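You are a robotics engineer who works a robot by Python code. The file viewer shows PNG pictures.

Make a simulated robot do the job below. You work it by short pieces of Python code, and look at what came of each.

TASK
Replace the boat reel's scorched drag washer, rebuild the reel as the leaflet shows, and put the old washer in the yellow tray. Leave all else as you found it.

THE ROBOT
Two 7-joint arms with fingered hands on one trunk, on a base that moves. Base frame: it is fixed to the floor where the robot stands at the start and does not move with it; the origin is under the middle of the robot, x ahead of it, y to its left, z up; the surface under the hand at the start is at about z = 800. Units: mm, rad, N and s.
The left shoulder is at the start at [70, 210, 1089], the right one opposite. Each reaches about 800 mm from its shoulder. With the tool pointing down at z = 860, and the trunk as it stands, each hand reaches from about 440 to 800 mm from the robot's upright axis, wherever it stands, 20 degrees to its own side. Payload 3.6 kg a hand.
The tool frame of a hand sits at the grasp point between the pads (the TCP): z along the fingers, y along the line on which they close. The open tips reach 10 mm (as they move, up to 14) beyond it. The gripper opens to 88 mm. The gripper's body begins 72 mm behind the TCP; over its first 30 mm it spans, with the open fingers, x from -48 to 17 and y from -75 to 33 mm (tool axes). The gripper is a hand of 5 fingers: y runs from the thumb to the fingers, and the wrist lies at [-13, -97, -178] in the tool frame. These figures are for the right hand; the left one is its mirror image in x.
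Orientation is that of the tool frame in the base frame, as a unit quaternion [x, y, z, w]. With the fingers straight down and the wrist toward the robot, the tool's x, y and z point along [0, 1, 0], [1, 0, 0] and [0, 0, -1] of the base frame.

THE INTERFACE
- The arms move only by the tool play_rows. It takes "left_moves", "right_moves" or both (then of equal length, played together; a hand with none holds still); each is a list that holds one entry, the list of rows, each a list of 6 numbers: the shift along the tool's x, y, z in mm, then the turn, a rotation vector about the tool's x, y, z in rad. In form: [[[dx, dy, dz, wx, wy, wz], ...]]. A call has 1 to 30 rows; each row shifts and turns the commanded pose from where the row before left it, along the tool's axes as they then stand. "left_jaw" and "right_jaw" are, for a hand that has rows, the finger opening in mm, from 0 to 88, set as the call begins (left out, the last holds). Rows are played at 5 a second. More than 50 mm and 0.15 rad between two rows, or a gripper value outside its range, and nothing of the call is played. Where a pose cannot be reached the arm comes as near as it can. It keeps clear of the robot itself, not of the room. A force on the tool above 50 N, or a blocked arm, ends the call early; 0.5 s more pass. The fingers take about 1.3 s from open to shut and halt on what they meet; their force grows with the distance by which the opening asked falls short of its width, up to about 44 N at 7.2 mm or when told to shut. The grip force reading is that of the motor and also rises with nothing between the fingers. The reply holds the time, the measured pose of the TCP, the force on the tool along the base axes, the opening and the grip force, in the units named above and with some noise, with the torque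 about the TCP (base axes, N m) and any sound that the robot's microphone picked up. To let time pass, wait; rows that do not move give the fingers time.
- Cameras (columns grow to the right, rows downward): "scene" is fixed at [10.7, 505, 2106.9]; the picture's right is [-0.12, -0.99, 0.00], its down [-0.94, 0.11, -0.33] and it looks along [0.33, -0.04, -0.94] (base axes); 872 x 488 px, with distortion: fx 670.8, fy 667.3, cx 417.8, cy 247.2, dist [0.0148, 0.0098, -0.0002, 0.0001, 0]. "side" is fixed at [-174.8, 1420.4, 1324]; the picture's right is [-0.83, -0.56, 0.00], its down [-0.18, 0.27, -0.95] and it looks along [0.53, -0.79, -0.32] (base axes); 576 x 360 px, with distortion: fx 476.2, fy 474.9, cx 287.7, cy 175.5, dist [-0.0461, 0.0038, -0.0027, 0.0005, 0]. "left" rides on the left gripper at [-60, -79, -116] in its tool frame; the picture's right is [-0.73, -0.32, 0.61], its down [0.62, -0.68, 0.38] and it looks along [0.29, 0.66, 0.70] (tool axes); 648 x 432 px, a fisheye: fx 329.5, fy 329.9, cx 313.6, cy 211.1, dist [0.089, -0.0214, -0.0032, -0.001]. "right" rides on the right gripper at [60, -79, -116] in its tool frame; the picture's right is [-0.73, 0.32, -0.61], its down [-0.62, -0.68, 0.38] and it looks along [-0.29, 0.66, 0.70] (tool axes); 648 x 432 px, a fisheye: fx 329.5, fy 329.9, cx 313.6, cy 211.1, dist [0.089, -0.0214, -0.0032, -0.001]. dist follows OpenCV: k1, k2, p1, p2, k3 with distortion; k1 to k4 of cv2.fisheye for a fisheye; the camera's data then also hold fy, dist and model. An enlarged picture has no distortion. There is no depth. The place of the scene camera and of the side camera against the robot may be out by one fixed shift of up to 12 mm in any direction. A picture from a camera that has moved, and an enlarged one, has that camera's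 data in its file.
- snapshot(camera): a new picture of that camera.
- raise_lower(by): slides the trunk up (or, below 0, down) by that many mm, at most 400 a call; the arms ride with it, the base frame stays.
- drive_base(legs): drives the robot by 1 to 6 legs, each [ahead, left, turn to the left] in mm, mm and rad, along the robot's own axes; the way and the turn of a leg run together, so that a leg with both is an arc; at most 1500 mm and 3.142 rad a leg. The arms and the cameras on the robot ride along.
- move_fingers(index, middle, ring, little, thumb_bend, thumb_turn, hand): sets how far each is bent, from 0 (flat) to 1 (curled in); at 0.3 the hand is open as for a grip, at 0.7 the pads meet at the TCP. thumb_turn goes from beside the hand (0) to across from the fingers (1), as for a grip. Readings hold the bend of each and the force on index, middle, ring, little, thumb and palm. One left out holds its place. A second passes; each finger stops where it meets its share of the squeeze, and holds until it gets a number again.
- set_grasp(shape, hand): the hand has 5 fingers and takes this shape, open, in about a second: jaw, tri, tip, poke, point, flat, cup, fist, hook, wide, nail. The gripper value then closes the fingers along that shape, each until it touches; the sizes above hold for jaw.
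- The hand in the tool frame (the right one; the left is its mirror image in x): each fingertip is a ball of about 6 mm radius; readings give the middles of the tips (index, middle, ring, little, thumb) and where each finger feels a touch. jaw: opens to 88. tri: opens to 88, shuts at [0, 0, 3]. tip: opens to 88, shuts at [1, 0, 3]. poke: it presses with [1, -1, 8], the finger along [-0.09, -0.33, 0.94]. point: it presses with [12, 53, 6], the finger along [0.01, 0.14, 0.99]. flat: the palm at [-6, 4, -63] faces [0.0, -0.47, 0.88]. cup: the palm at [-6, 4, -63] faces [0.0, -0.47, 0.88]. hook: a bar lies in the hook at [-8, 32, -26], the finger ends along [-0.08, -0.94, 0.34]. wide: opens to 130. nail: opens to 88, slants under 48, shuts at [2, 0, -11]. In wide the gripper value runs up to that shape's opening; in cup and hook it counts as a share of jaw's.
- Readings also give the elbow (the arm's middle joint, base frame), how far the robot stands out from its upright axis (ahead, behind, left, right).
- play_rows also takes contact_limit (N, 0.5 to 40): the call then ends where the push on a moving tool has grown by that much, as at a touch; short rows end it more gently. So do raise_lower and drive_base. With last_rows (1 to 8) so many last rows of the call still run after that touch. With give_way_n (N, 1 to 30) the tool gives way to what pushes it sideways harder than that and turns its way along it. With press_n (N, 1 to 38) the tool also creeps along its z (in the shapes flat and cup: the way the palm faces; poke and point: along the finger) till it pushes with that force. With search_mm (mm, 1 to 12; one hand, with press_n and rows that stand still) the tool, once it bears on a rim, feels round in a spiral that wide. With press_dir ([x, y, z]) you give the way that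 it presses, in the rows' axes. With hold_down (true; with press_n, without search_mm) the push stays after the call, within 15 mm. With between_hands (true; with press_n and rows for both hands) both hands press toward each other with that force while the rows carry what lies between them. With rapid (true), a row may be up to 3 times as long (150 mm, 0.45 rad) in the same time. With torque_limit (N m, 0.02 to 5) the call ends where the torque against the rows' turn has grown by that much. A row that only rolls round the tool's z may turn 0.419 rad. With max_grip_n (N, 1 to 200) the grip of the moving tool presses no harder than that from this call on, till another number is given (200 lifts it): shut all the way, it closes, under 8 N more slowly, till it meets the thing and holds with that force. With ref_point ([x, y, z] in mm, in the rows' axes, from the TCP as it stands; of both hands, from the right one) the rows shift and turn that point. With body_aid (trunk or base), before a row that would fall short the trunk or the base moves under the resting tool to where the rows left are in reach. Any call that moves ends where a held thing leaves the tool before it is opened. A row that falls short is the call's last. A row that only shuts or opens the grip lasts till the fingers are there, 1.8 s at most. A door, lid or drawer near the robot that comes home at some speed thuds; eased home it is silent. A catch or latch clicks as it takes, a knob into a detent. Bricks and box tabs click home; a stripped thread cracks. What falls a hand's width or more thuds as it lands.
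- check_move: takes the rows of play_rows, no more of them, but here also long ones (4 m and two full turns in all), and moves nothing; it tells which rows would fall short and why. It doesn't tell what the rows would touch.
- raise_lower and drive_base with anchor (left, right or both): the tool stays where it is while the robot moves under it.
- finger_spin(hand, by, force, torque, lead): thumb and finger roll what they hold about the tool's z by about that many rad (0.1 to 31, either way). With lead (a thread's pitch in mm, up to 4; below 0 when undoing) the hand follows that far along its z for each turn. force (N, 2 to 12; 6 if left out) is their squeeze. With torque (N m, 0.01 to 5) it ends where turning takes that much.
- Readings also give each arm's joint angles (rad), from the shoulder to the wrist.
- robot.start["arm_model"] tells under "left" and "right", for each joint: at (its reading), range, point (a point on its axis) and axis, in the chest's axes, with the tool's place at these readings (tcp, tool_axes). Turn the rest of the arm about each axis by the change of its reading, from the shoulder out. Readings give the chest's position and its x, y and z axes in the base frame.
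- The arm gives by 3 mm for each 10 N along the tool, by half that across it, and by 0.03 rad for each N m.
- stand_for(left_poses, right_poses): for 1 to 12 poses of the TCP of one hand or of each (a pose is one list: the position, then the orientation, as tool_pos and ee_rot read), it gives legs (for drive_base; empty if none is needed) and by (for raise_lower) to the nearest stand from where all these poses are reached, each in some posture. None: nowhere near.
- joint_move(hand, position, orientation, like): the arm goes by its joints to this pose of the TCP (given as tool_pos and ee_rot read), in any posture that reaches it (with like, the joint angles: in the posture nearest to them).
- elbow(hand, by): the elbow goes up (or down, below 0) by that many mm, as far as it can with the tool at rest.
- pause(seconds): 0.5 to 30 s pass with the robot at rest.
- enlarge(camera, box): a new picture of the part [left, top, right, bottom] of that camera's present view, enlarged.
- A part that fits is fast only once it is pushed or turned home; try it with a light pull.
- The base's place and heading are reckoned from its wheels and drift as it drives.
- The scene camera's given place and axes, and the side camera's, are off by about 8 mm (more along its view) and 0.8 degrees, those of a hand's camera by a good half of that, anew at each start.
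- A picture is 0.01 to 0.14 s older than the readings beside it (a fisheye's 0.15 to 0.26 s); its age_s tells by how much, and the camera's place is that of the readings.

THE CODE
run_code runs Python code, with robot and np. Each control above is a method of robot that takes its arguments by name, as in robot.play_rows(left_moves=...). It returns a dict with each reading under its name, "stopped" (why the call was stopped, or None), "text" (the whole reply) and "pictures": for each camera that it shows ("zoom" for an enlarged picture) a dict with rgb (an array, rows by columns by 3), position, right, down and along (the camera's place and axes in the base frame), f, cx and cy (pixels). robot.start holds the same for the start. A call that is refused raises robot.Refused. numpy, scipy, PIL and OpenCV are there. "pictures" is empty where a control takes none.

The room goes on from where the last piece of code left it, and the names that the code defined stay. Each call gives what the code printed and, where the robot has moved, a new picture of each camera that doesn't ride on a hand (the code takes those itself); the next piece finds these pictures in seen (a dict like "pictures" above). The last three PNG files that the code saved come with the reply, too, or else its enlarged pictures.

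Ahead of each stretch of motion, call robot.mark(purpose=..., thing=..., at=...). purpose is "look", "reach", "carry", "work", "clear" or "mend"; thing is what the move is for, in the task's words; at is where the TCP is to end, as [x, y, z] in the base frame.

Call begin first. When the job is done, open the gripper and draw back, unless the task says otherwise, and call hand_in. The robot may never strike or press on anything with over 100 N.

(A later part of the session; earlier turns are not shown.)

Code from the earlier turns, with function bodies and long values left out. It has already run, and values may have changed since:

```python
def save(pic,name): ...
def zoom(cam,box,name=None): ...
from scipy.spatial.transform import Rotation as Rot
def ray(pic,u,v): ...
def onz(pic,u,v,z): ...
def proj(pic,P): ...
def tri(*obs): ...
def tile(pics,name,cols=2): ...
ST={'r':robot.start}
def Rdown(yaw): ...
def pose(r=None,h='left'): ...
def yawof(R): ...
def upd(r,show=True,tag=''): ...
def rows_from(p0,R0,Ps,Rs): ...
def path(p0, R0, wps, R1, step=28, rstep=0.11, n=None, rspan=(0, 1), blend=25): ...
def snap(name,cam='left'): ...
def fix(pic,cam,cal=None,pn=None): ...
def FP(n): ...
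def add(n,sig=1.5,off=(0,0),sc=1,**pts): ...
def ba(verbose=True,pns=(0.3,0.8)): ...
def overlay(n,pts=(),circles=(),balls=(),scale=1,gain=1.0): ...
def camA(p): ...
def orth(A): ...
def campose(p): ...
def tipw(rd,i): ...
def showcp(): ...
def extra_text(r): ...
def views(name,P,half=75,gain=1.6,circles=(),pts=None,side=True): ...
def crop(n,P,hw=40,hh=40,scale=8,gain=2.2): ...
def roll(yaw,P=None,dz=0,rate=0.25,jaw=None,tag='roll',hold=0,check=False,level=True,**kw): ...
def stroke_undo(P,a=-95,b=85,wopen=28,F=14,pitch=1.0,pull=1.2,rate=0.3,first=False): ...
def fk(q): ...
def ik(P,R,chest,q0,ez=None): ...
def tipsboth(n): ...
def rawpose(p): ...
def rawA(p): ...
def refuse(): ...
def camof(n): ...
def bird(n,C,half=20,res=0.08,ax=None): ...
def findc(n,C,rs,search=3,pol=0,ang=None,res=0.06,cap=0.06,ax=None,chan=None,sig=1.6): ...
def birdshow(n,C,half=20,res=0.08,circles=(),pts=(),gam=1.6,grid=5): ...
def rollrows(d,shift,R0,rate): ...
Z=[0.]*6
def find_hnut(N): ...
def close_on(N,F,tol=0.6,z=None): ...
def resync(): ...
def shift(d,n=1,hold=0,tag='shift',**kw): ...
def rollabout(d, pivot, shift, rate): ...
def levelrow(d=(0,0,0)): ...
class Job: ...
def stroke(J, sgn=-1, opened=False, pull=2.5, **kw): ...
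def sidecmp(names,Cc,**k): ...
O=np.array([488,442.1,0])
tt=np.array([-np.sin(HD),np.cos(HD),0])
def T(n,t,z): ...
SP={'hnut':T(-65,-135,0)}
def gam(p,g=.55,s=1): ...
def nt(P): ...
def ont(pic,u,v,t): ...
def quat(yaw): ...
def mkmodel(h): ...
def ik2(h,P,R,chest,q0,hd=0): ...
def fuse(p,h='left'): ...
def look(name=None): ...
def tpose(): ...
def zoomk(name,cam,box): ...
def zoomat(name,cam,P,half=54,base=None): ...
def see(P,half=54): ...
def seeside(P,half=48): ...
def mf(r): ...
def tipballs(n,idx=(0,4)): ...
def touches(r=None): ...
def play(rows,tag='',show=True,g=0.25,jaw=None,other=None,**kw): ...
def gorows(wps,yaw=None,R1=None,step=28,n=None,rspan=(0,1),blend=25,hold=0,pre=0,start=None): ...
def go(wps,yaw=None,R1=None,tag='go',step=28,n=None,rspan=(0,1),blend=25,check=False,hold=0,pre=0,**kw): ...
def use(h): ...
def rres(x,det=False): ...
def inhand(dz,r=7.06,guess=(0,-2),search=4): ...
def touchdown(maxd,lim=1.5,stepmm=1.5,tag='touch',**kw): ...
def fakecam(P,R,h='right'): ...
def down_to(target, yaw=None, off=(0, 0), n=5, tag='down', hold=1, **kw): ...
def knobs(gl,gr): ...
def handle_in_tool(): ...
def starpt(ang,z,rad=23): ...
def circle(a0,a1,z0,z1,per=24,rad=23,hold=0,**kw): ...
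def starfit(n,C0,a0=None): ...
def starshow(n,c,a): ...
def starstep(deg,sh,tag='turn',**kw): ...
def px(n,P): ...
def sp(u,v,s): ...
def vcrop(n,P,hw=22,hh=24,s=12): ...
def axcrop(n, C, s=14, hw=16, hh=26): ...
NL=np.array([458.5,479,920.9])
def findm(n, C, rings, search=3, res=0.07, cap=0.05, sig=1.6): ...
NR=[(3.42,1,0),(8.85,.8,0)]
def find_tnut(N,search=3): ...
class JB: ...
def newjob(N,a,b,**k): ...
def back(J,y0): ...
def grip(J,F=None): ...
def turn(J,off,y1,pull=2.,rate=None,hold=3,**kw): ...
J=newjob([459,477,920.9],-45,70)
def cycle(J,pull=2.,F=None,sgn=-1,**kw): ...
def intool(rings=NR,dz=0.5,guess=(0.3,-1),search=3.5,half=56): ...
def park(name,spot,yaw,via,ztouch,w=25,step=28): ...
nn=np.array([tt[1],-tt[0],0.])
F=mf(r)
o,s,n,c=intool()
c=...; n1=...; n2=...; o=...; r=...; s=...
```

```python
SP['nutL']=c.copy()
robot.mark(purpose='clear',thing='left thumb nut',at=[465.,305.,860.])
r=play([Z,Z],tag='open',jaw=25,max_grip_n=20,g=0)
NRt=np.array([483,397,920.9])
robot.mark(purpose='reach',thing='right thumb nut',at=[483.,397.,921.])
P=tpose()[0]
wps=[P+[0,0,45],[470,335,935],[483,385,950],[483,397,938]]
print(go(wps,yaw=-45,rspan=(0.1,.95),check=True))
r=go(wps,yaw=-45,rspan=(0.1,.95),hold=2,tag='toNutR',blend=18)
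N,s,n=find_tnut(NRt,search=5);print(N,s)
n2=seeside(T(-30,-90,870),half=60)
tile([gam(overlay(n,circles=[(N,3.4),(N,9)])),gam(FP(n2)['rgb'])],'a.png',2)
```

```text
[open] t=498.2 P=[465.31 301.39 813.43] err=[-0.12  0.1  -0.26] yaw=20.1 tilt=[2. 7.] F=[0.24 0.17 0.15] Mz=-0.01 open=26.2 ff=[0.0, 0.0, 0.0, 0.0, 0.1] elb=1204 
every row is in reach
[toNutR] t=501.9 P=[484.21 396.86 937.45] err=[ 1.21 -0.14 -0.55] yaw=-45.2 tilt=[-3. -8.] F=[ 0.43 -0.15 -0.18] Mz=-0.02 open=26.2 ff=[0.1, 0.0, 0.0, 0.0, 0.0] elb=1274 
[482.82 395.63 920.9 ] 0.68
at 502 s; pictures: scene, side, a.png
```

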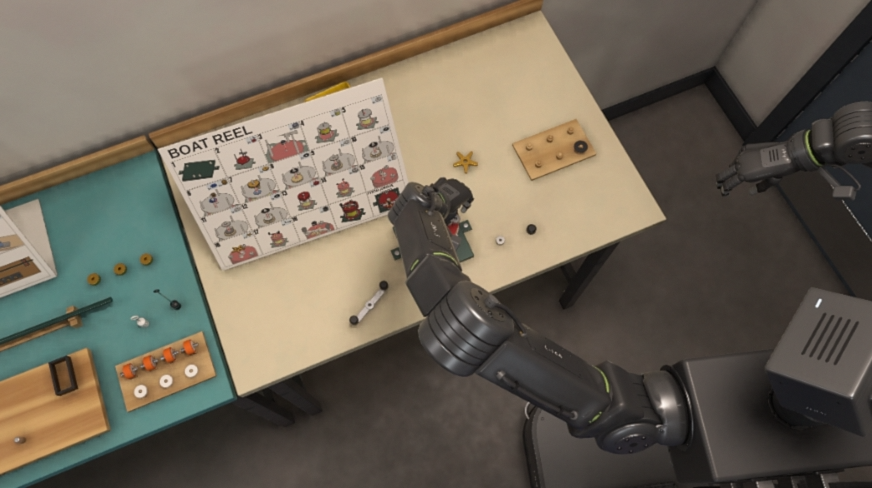

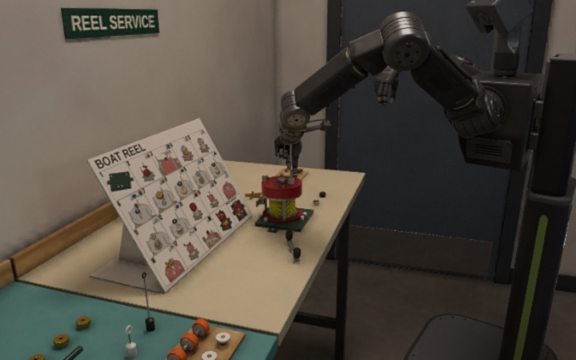

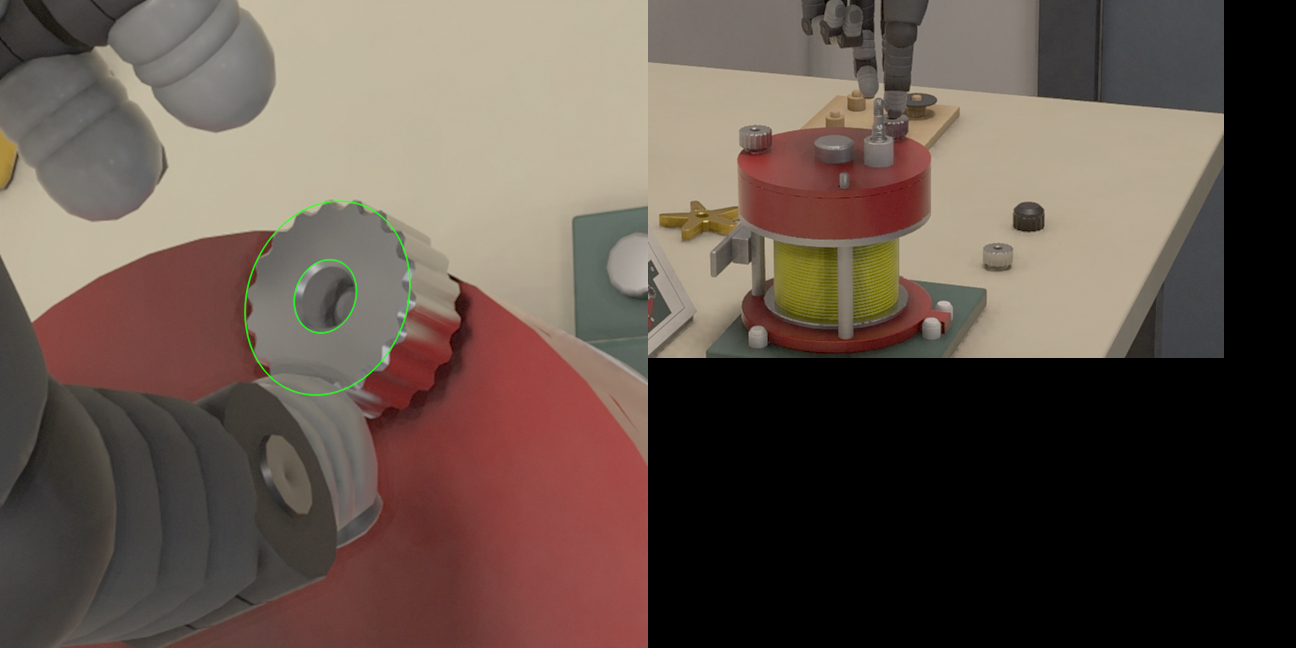

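```python
J=newjob(N,-45,70,o=np.array([0.2,-0.5,0]))
r=down_to([*N[:2],921.0],yaw=-45,off=J.o[:2],n=4,hold=2)
c_,Q=ST['cmd'];print(robot.check_move(left_moves=[rollabout(np.radians(115),c_,np.zeros(3),0.24)])['text'].split('\n')[0], r['left_joint angles'])
robot.mark(purpose='work',thing='right thumb nut',at=[*map(float,N[:2]),921.])
off=grip(J,F=12)
if off is not None:
    n0=see(J.N,half=56)
    r=turn(J,off,10,pull=0,rate=0.15,hold=1,torque_limit=0.3)
    if not r['stopped'] and np.linalg.norm(mf(r)[:2])<4.5:
        J.eb=np.array([*np.clip(mf(r)[:2]*0.25,-.8,.8),0]);r=turn(J,np.zeros(3),70,pull=0,hold=2);J.eb=np.zeros(3)
    n1=see(J.N,half=56);n2=seeside(N,half=30)
    tile([gam(FP(n0)['rgb']),gam(FP(n1)['rgb']),gam(FP(n2)['rgb'])],'a.png',3)
```

```text
[down] t=503.3 P=[482.42 395.73 920.66] err=[ 0.02  0.52 -0.62] yaw=-45.2 tilt=[-5. -1.] F=[ 0.14 -0.58 -0.08] Mz=0.02 open=26.2 ff=[0.0, 0.0, 0.0, 0.0, 0.1] elb=1265 
every row is in reach [-0.449, 2.328, -0.208, 1.695, 0.093, 0.625, 1.621]
  nut [482.  395.  920.9] s=0.64 off=[-1.   0.7 -0.2] | open 13.2 ff (4.3, 4.4, 6.7) F [0.8, -0.9, -0.5]
[turn] t=506.3 P=[483.14 394.54 921.92] err=[ 0.8  -0.14  0.43] yaw=0.1 tilt=[-4. -6.] F=[ 0.2  0.  -0.5] Mz=0.0 open=11.2 ff=[4.5, 4.0, 0.1, 0.0, 7.4] elb=1317 ['left hand out of reach, approached as far as the arm can: row 7 (row 7: joint 2 at its end (1 is at the shoulder); short by 0.0 mm and 0.122 rad)']
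   t=506.3 turned 0.13 F=[ 0.2  0.  -0.5] Mz=0.0 open 11.2 ff (4.5, 4.0, 7.4) err [ 0.8 -0.1  0.4] elb 1317
   t=508.7 turned 0.29 F=[1.02 0.54 0.11] Mz=-0.05 open 11.3 ff (5.1, 3.9, 6.8) err [ 0.7 -0.1  0.9] elb 1259
at 509 s; pictures: scene, side, a.png
```

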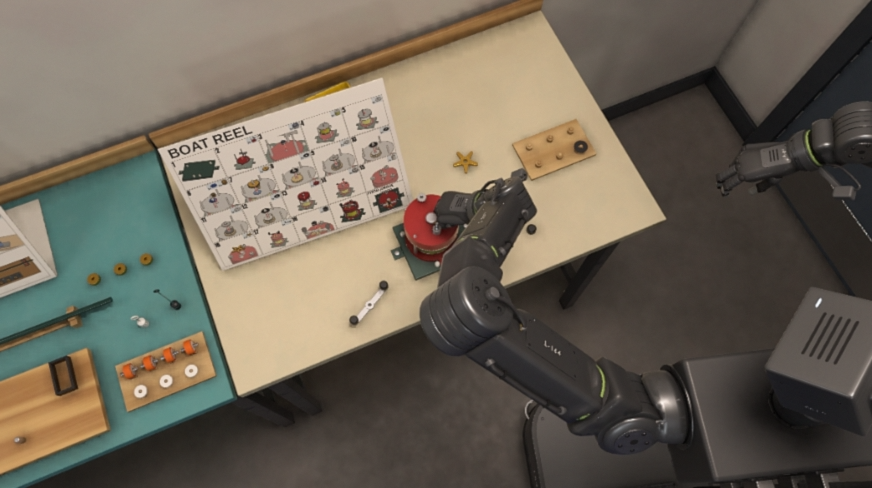

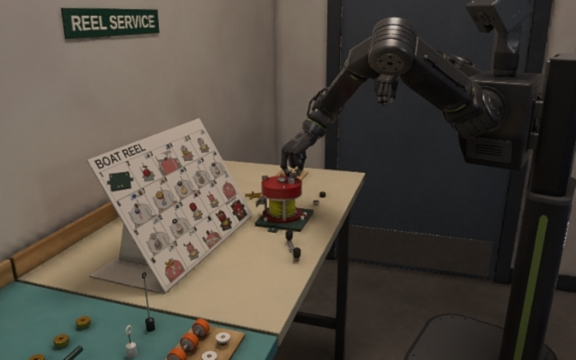

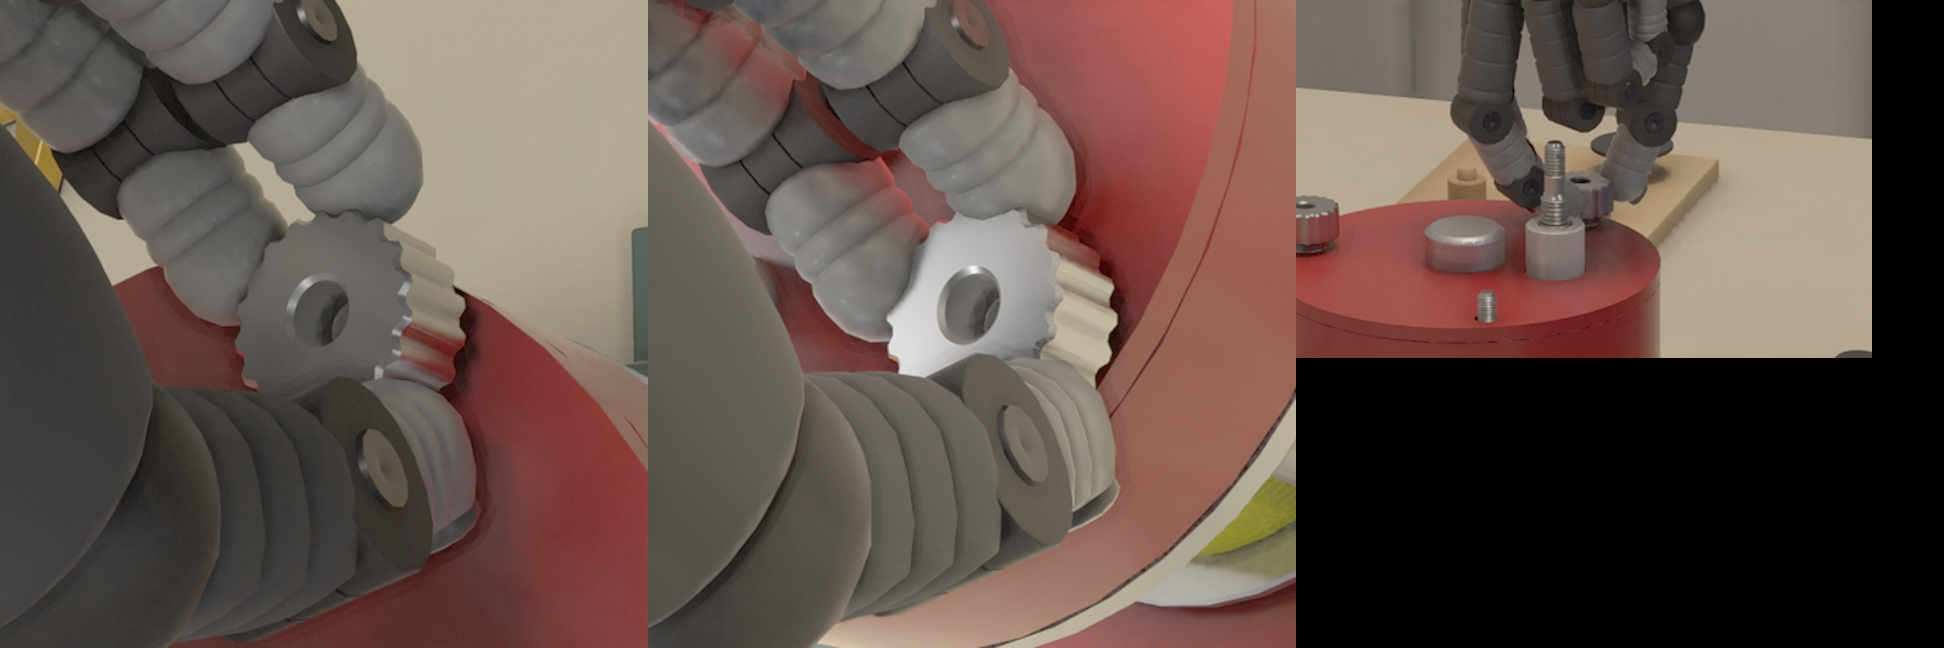

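```python
print(np.degrees(yawof(tpose()[1])),np.degrees(yawof(ST['cmd'][1])))
def fixyaw():
    P,R=tpose();c_,Q=ST['cmd']
    if abs(yawof(R)-yawof(Q))>0.03: ST['cmd']=[c_,Rot.from_rotvec([0,0,yawof(R)-yawof(Q)]).as_matrix()@Q]
fixyaw()
r=back(J,-45);print(r['left_elbow'],r['left_joint angles'],np.degrees(yawof(tpose()[1])))
if r['left_elbow'][2]>1200:
    c0=ST['cmd'][0].copy()
    r=upd(robot.elbow(hand='left',by=-150),show=False);print(r['left_elbow'],r['left_joint angles'],mf(r));resync()
off=grip(J)
if off is not None: r=turn(J,off,70,pull=0,hold=2);print(extra_text(r))
```

```text
59.890897553328145 69.99999999999999
[136.5, 507.3, 1152.7] [-0.517, 1.815, 0.344, 1.702, 2.217, -0.846, -0.78] -44.75484980773158
  nut [484.4 394.2 921.2] s=0.61 off=[1.1 1.4 0.7] | open 7.1 ff (5.2, 4.1, 9.2) F [-1.4, 2.1, 0.7]
   t=516.1 turned 0.61 F=[-1.17  1.91  0.38] Mz=0.0 open 6.7 ff (5.8, 7.6, 8.2) err [ 0.3  0.4 -0.5] elb 1264
[]
at 516 s; pictures: scene, side, 882_zoom.png
```

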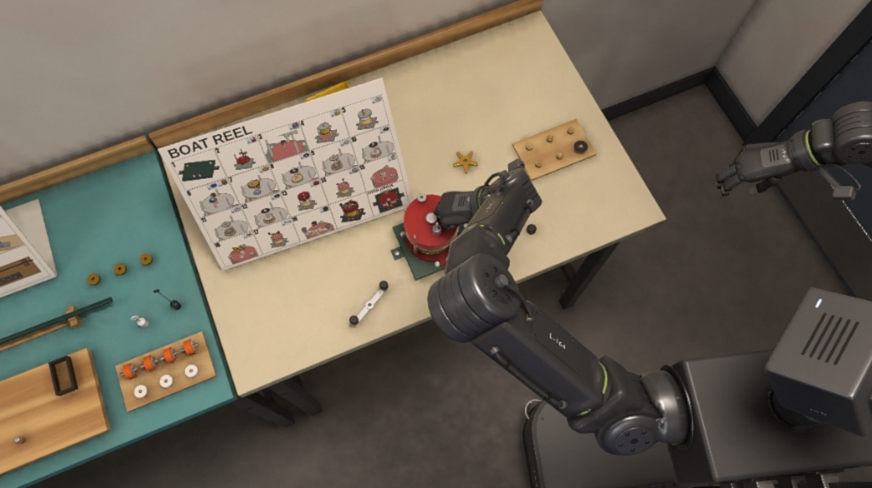

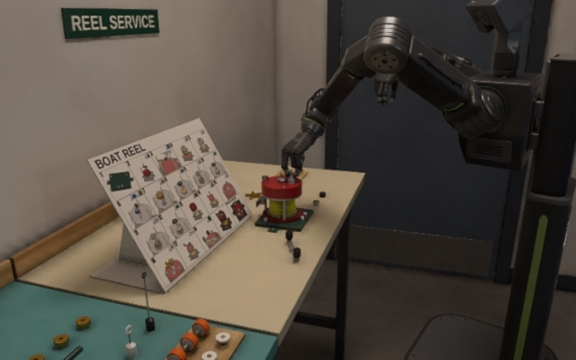

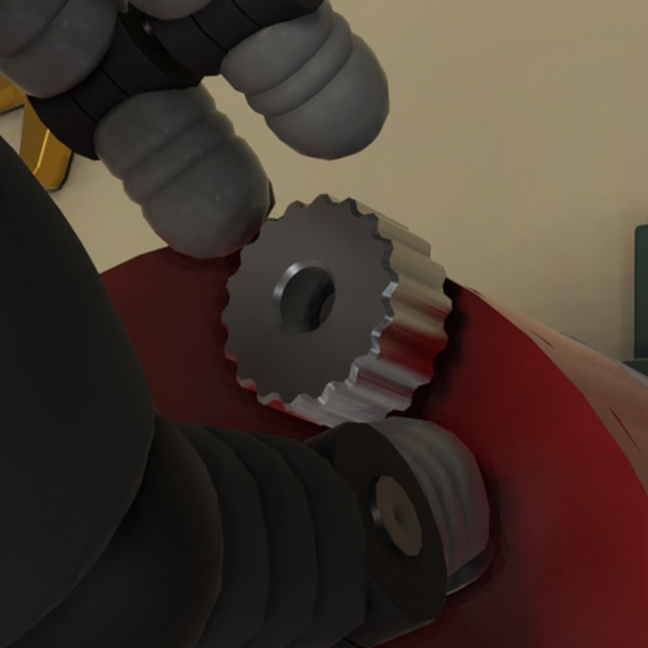

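```python
J.o=np.array([0,0.6,0]);J.w=24
def run(J,nmax,pull_from=2.7):
    for i in range(nmax):
        s=cycle(J,pull=0 if J.turned+0.32<pull_from else 2.5);fixyaw()
        if s!='ok' or extra_text(ST['r']): break
    print(s);return s
s=run(J,10,3.0)
n1=see(J.N,half=56);n2=seeside(J.N,half=22)
tile([gam(overlay(J.last,circles=[(J.N,3.4)])),gam(FP(n1)['rgb']),gam(FP(n2)['rgb'])],'a.png',3)
```

```text
nut [482.4 396.6 921.5] s=0.58 off=[-0.2 -2.8 -1. ] | open 8.9 ff (5.0, 4.7, 7.0) F [0.5, -1.3, 1.0]
   t=523.8 turned 0.93 F=[-0.1  -1.28 -0.1 ] Mz=0.0 open 9.3 ff (5.4, 3.3, 8.0) err [-0.4 -0.1 -1.8] elb 1258
  nut [482.6 396.3 921.8] s=0.64 off=[-0.9  0.7 -1. ] | open 8.0 ff (4.7, 3.0, 6.3) F [-0.1, -0.7, -0.3]
   t=531.5 turned 1.25 F=[0.34 0.24 0.12] Mz=0.0 open 9.9 ff (4.7, 1.8, 6.4) err [-0.4  1.1 -1. ] elb 1259
  nut [482.4 394.8 922.1] s=0.63 off=[-0.2  1.3  1. ] | open 12.4 ff (3.4, 3.2, 5.6) F [0.7, 0.1, 0.7]
   t=538.5 turned 1.57 F=[-0.61  0.94 -0.42] Mz=-0.05 open 11.5 ff (3.8, 4.2, 6.8) err [-0.9  1.2 -1.2] elb 1267
  nut [482.1 395.1 922.5] s=0.6 off=[ 0.5 -0.2  0.3] | open 10.9 ff (2.7, 4.0, 5.8) F [0.7, -0.1, 0.2]
   t=546.1 turned 1.89 F=[-0.8  -0.37 -0.25] Mz=-0.06 open 10.2 ff (5.0, 4.1, 7.8) err [-0.8  1.2 -0.4] elb 1264
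  nut [483.2 395.8 922.8] s=0.61 off=[ 1.3  0.6 -1.7] | open 10.2 ff (3.6, 3.7, 6.9) F [0.4, -0.4, 0.3]
   t=553.1 turned 2.21 F=[-0.65 -1.18 -0.23] Mz=-0.03 open 10.8 ff (4.5, 3.0, 7.6) err [-1.1 -0.6 -2.4] elb 1267
  nut [481.6 396.  923.1] s=0.64 off=[-0.9 -0.4 -0.2] | open 8.2 ff (4.0, 3.0, 5.5) F [1.0, 0.0, 0.0]
   t=560.8 turned 2.53 F=[ 0.   -0.15 -0.13] Mz=0.0 open 8.3 ff (6.5, 2.9, 5.9) err [-0.1  0.2 -1. ] elb 1268
  nut [483.6 395.2 923.4] s=0.62 off=[ 0.5  0.3 -0.5] | open 11.3 ff (4.2, 4.2, 7.9) F [-0.5, -0.2, 0.7]
   t=568.4 turned 2.85 F=[-0.76 -0.85  0.33] Mz=-0.04 open 9.9 ff (4.2, 3.6, 7.7) err [-1.   0.2 -1.2] elb 1262
  nut [482.8 395.1 923.7] s=0.61 off=[-0.2 -0.3 -0.6] | open 12.8 ff (2.9, 3.2, 4.9) F [-0.3, -1.2, -0.6]
   t=576.1 turned 3.17 F=[ 0.   -0.01 -3.77] Mz=0.01 open 11.5 ff (4.6, 3.9, 6.3) err [ 0.3  1.  -2.6] elb 1260
  nut [485.  394.7 924.1] s=0.63 off=[ 0.3  0.7 -0.1] | open 12.3 ff (3.7, 3.5, 4.8) F [1.0, -1.4, 0.5]
   t=582.8 turned 3.49 F=[-0.07  0.89  0.05] Mz=-0.03 open 10.9 ff (4.6, 3.6, 6.4) err [-0.6  0.1 -1.3] elb 1269
free?
at 583 s; pictures: scene, side, a.png
```

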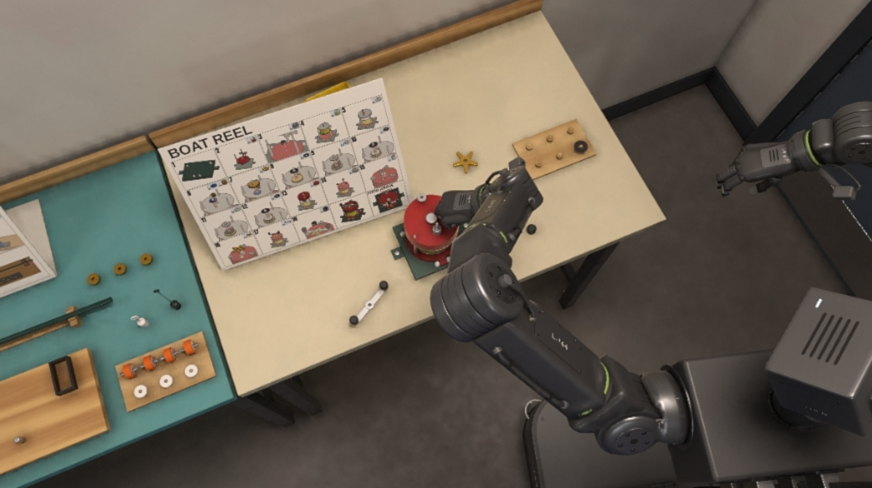

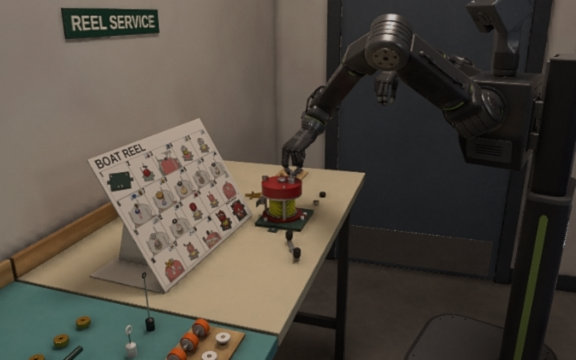

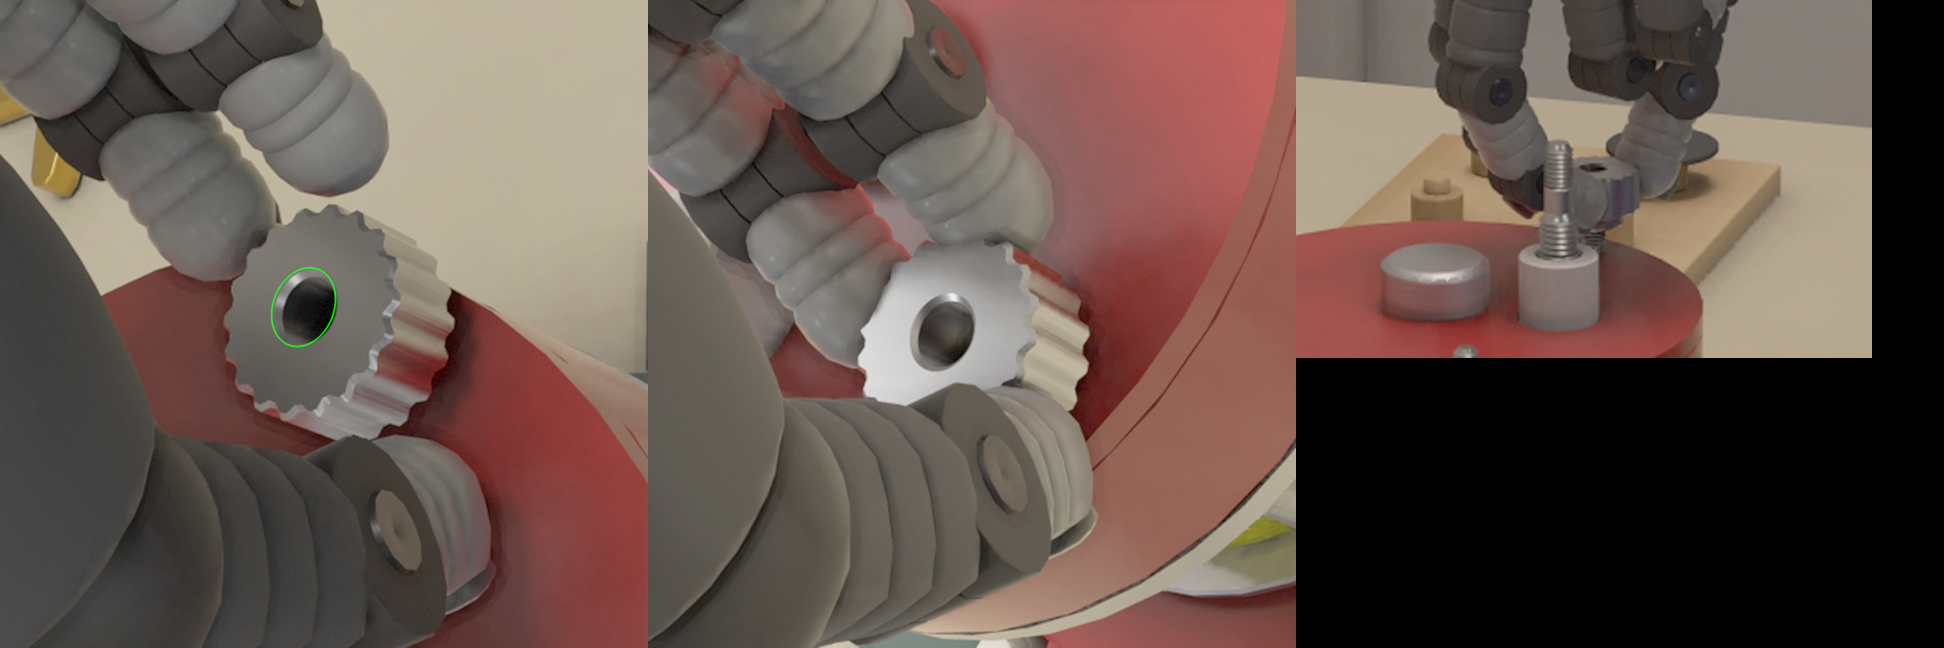

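```python
def park(name,spot,yaw,via,ztouch,step=28,margin=8):
    robot.mark(purpose='carry',thing=name,at=[*map(float,spot[:2]),float(ztouch)])
    wps=list(via)+[[*spot[:2],ztouch+45],[*spot[:2],ztouch+margin]]
    ck=go(wps,yaw=yaw,check=True,step=step,rspan=(0.1,0.9));print(ck)
    r=go(wps,yaw=yaw,step=step,tag='carry',rspan=(0.1,0.9),blend=15)
    if r['stopped']: return r
    return touchdown(tpose()[0][2]-ztouch+4,lim=1.5,stepmm=1.8)
robot.mark(purpose='carry',thing='right thumb nut',at=[*map(float,T(-5,-130,813.))])
r=shift([0,0,7],n=2,hold=1,tag='lift',g=0);F=mf(r)
o,s,n,c=intool();print(o,s)
if F[2]>-2 and r['left_finger forces'][4]>3:
    P=tpose()[0]
    r=park('right thumb nut',T(-5,-130,0),20,[P+[2,-3,12],T(-5,-110,940)],813.5)
    o,s,n1,c=intool();print(o,s,c)
    if r['stopped'] and 'changed' in r['stopped'] and abs(tpose()[0][2]-813.5)<2.5:
        SP['nutR']=c.copy()
        robot.mark(purpose='clear',thing='right thumb nut',at=[*map(float,T(-5,-130,860.))])
        r=play([Z,Z],tag='open',jaw=24,max_grip_n=20,g=0)
        NF=np.array([534,456,920.9]);robot.mark(purpose='reach',thing='far thumb nut',at=[534.,456.,921.])
        P=tpose()[0];wps=[P+[0,0,45],T(20,-105,940),T(48,-25,958),[*NF[:2],938]]
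        print(go(wps,yaw=-45,rspan=(0.15,.95),check=True))
        r=go(wps,yaw=-45,rspan=(0.15,.95),hold=2,tag='toNutF',blend=18)
        N,s,n=find_tnut(NF,search=5);print(N,s,r['left_joint angles'])
    n2=seeside(T(-10,-90,870),half=60)
    tile([gam(overlay(n1,circles=[(c,3.4),(c,9)])),gam(FP(n)['rgb']),gam(FP(n2)['rgb'])],'a.png',3)
```

```text
[lift] t=583.6 P=[482.38 394.21 933.11] err=[-1.22  0.77 -1.78] yaw=70.2 tilt=[-4.  5.] F=[-0.3  0.9 -0.1] Mz=0.04 open=10.9 ff=[4.6, 3.2, 0.0, 0.1, 6.6] elb=1271 
[0.72 1.08 0.51] 0.73
every row is in reach
[carry] t=586.6 P=[518.29 317.25 819.24] err=[-0.29  1.6  -2.26] yaw=20.1 tilt=[-2.  7.] F=[-0.6 -0.7 -0.1] Mz=0.0 open=10.7 ff=[5.1, 2.4, 0.0, 0.1, 6.5] elb=1198 
[touch] t=588.3 P=[517.93 316.65 813.54] err=[-0.59  0.6   2.34] yaw=20.2 tilt=[-1.  7.] F=[-0.2  0.5  1.5] Mz=0.01 open=12.2 ff=[4.9, 3.2, 0.0, 0.1, 7.2] elb=1193 ["stopped in row 6 (left hand): the force on the tool changed by as much as was asked; the commanded pose now lies on the row's line, as far along as the tool got"]
[0.93 0.84 0.51] 0.61 [518.39 317.82 813.04]
[open] t=590.1 P=[517.92 316.65 813.54] err=[-0. -0. -0.] yaw=20.2 tilt=[-1.  7.] F=[-0.02  0.08 -0.04] Mz=0.0 open=24.5 ff=[0.0, 0.0, 0.0, 0.0, 0.0] elb=1193 
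every row is in reach
[toNutF] t=594.1 P=[534.54 457.17 937.29] err=[ 0.54  1.17 -0.71] yaw=-44.9 tilt=[-1. -7.] F=[ 0.1   0.18 -0.2 ] Mz=-0.01 open=24.5 ff=[0.0, 0.1, 0.0, 0.1, 0.0] elb=1155 
[535.72 455.58 920.9 ] 0.68 [-0.916, 1.944, 0.695, 1.262, 2.429, -1.014, -1.051]
at 594 s; pictures: scene, side, a.png
```

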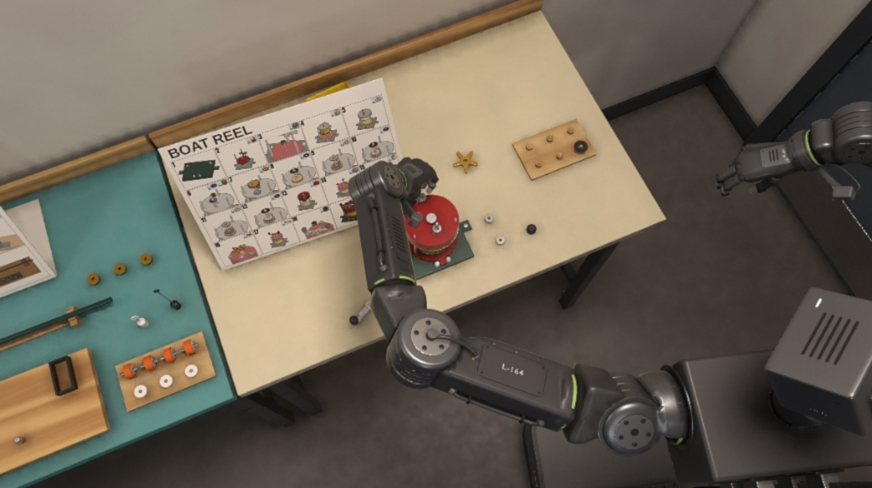

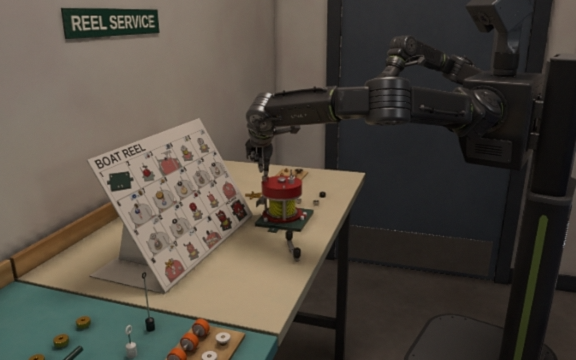

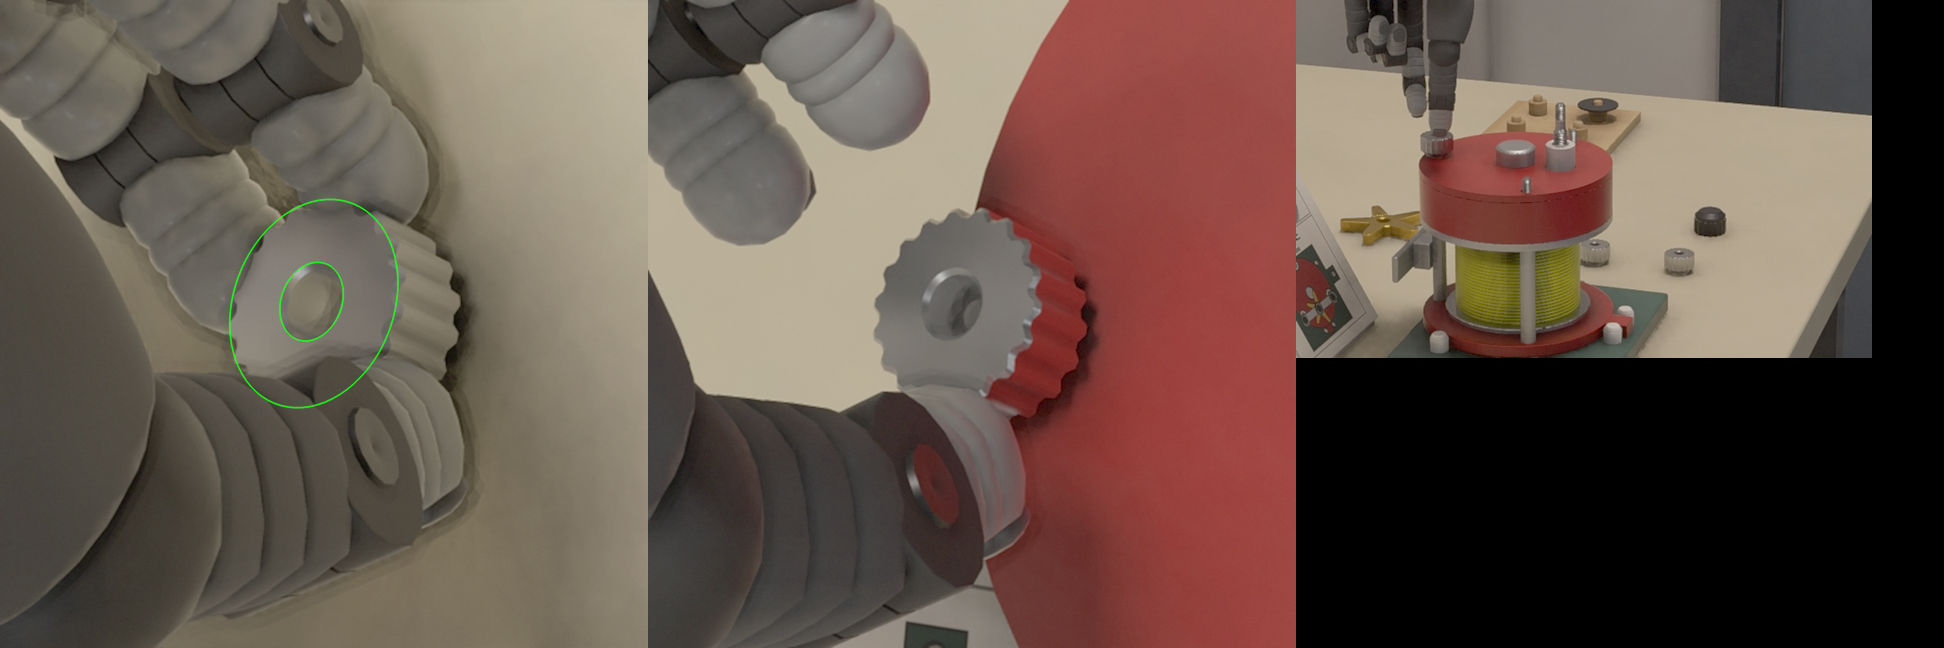

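```python
J=newjob(N,-45,70,o=np.array([0,0.6,0]),w=24)
r=down_to([*N[:2],921.0],yaw=-45,off=J.o[:2],n=4,hold=2)
c_,Q=ST['cmd'];ck=robot.check_move(left_moves=[rollabout(np.radians(115),c_,np.zeros(3),0.24)])['text'].split('\n')[0];print(ck,r['left_joint angles'])
robot.mark(purpose='work',thing='far thumb nut',at=[*map(float,N[:2]),921.])
off=grip(J,F=12) if 'every row' in ck else None
if off is not None:
    n0=see(J.N,half=56)
    r=turn(J,off,70,pull=0,rate=0.17,hold=2,torque_limit=0.3);fixyaw();print(r['left_joint angles'])
    n1=see(J.N,half=56);n2=seeside(N,half=30)
    tile([gam(FP(n0)['rgb']),gam(FP(n1)['rgb']),gam(FP(n2)['rgb'])],'a.png',3)
```

```text
[down] t=595.4 P=[535.68 455.43 920.73] err=[ 0.67  0.04 -0.64] yaw=-45.0 tilt=[-2. -5.] F=[ 0.52 -0.06  0.08] Mz=-0.02 open=24.5 ff=[0.1, 0.0, 0.0, 0.0, 0.0] elb=1152 
every row is in reach [-0.96, 1.948, 0.698, 1.26, 2.447, -0.981, -1.077]
  nut [534.6 454.6 920.9] s=0.63 off=[-1.4 -0.8 -0.2] | open 13.2 ff (6.3, 6.3, 8.9) F [1.0, -0.9, 0.1]
   t=599.9 turned 0.32 F=[1.2  1.1  0.35] Mz=0.03 open 11.4 ff (6.2, 6.4, 6.5) err [ 1.1  0.4 -0.9] elb 1236
[-0.733, 2.332, 0.307, 1.662, 1.424, -1.129, 1.904]
at 600 s; pictures: scene, side, a.png
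```

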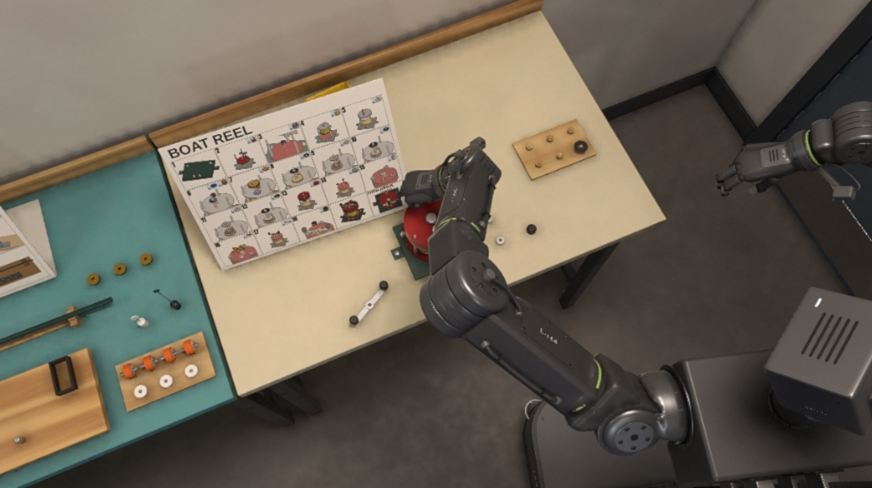

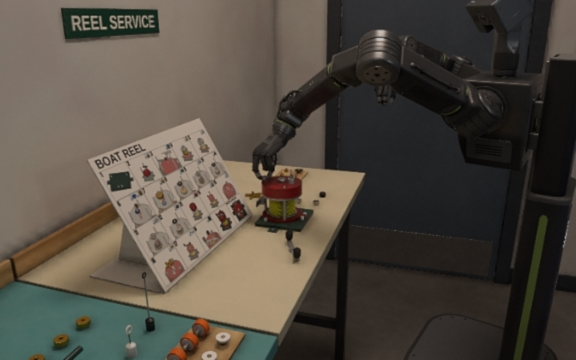

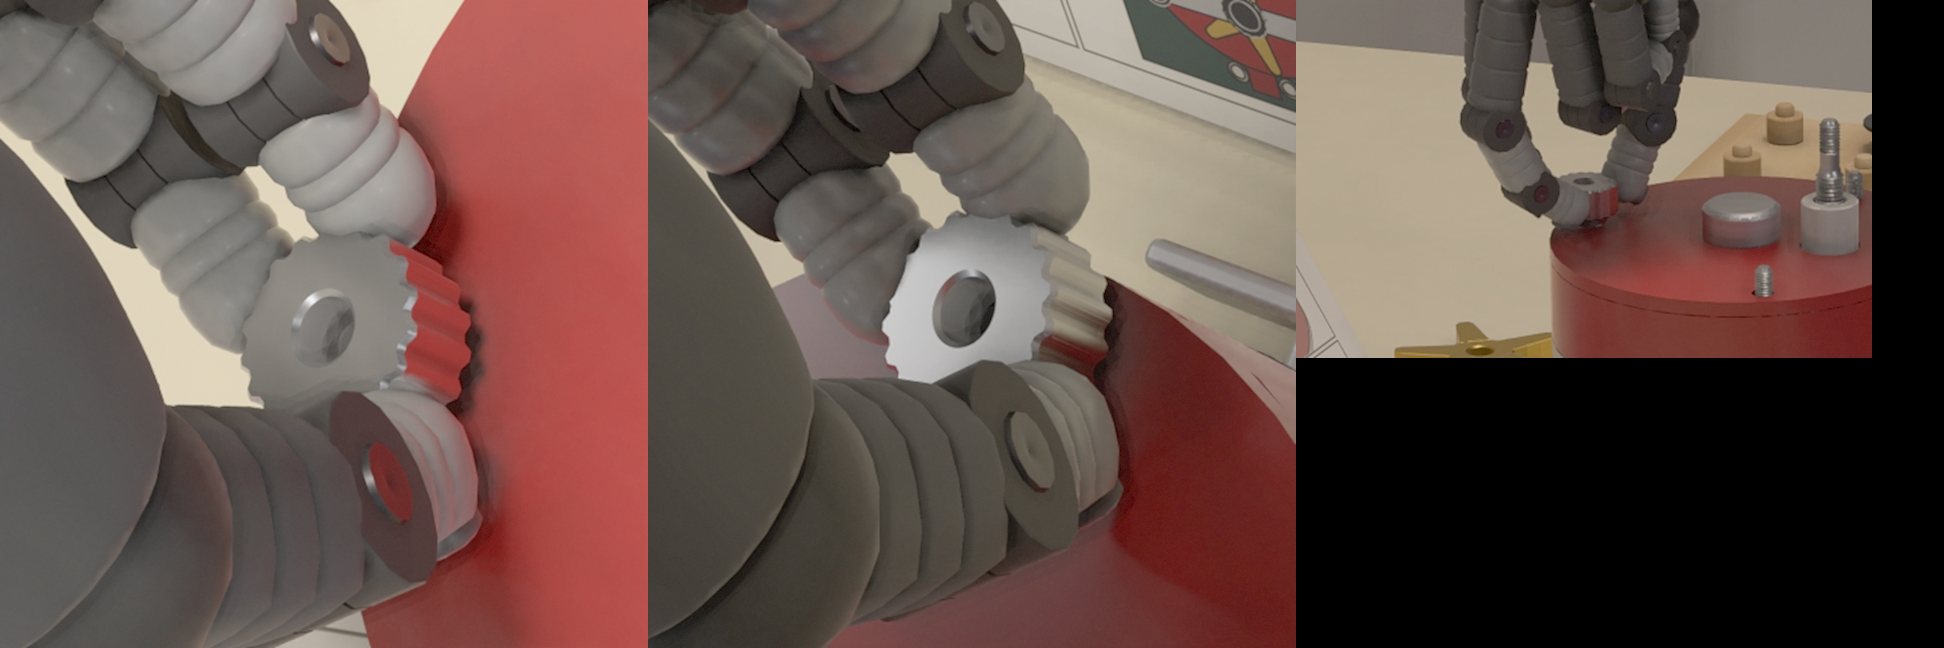

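```python
s=run(J,11,3.3)
n1=see(J.N,half=56);n2=seeside(J.N,half=22)
tile([gam(overlay(J.last,circles=[(J.N,3.4)])),gam(FP(n1)['rgb']),gam(FP(n2)['rgb'])],'a.png',3)
```

```text
nut [535.8 455.  921.2] s=0.6 off=[ 0.2 -0.3 -0.5] | open 9.5 ff (3.9, 2.9, 5.8) F [0.9, -0.3, 0.3]
   t=607.6 turned 0.64 F=[-1.06  1.42  0.04] Mz=0.01 open 9.5 ff (5.9, 3.9, 6.4) err [-0.4  0.  -1.2] elb 1239
  nut [534.7 454.  921.5] s=0.6 off=[-0.4 -0.2  0.2] | open 10.0 ff (2.5, 3.5, 4.8) F [-0.2, -0.6, 0.7]
   t=615.1 turned 0.96 F=[-2.03  2.9   0.9 ] Mz=-0.04 open 11.1 ff (4.5, 6.0, 7.1) err [ 0.5  0.9 -1.3] elb 1240
  nut [535.6 454.6 921.9] s=0.61 off=[ 0.9  0.  -1.2] | open 12.1 ff (4.9, 4.8, 6.5) F [-0.1, -1.5, -0.4]
   t=622.9 turned 1.28 F=[-0.49  1.2   0.38] Mz=-0.02 open 12.3 ff (2.6, 2.9, 4.6) err [-0.3  0.9 -2.7] elb 1243
  nut [535.1 454.8 922.2] s=0.6 off=[-0.5  0.  -1.2] | open 10.3 ff (3.6, 2.6, 5.2) F [1.1, -0.9, -0.2]
   t=629.5 turned 1.60 F=[-0.27  1.51  0.39] Mz=-0.01 open 10.4 ff (5.3, 3.9, 6.0) err [ 0.   0.3 -1.8] elb 1237
  nut [536.2 455.7 922.5] s=0.62 off=[-0.  -0.4 -0.7] | open 10.1 ff (4.3, 2.0, 5.0) F [0.1, -0.9, -0.5]
   t=637.2 turned 1.92 F=[ 2.25 -0.95  0.31] Mz=0.02 open 9.7 ff (5.9, 2.9, 7.4) err [ 0.7 -0.  -1.4] elb 1244
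  nut [536.4 455.  922.8] s=0.64 off=[-0.6  0.4 -0. ] | open 11.7 ff (3.0, 3.3, 6.1) F [0.6, -0.8, 1.2]
   t=644.4 turned 2.24 F=[-0.8   0.5   0.03] Mz=-0.03 open 11.6 ff (4.3, 4.7, 6.9) err [ 0.1  1.3 -1.3] elb 1244
  nut [534.2 454.8 923.1] s=0.6 off=[-0.6 -1.2 -0.8] | open 12.0 ff (4.2, 4.7, 6.5) F [3.4, 0.2, -0.8]
   t=652.1 turned 2.56 F=[ 1.41  0.39 -0.08] Mz=0.0 open 12.0 ff (4.1, 3.0, 4.8) err [-0.4 -0.7 -1.8] elb 1240
  nut [534.4 455.  923.5] s=0.59 off=[ 1.2  0.1 -0.2] | open 12.0 ff (3.3, 3.1, 4.5) F [-0.2, -2.0, 0.4]
   t=659.1 turned 2.88 F=[ 1.    0.11 -0.04] Mz=0.01 open 9.9 ff (3.8, 3.7, 5.8) err [-0.2 -0.3 -1.6] elb 1238
  nut [534.  455.8 923.8] s=0.62 off=[-0.4  0.1 -0.4] | open 11.2 ff (3.8, 3.1, 5.2) F [1.1, -0.6, 0.0]
   t=666.6 turned 3.20 F=[0.18 0.74 0.36] Mz=0.02 open 9.6 ff (5.1, 3.2, 5.0) err [ 0.5  0.4 -1.3] elb 1244
  nut [533.6 456.  924.1] s=0.62 off=[ 0.1  0.2 -0. ] | open 12.0 ff (2.2, 3.5, 5.1) F [-0.1, 0.8, -0.1]
   t=674.3 turned 3.52 F=[-0.03  0.05 -0.11] Mz=0.02 open 11.9 ff (2.8, 3.6, 4.8) err [-0.8 -1.1 -2.1] elb 1242
free?
at 674 s; pictures: scene, side, a.png
```

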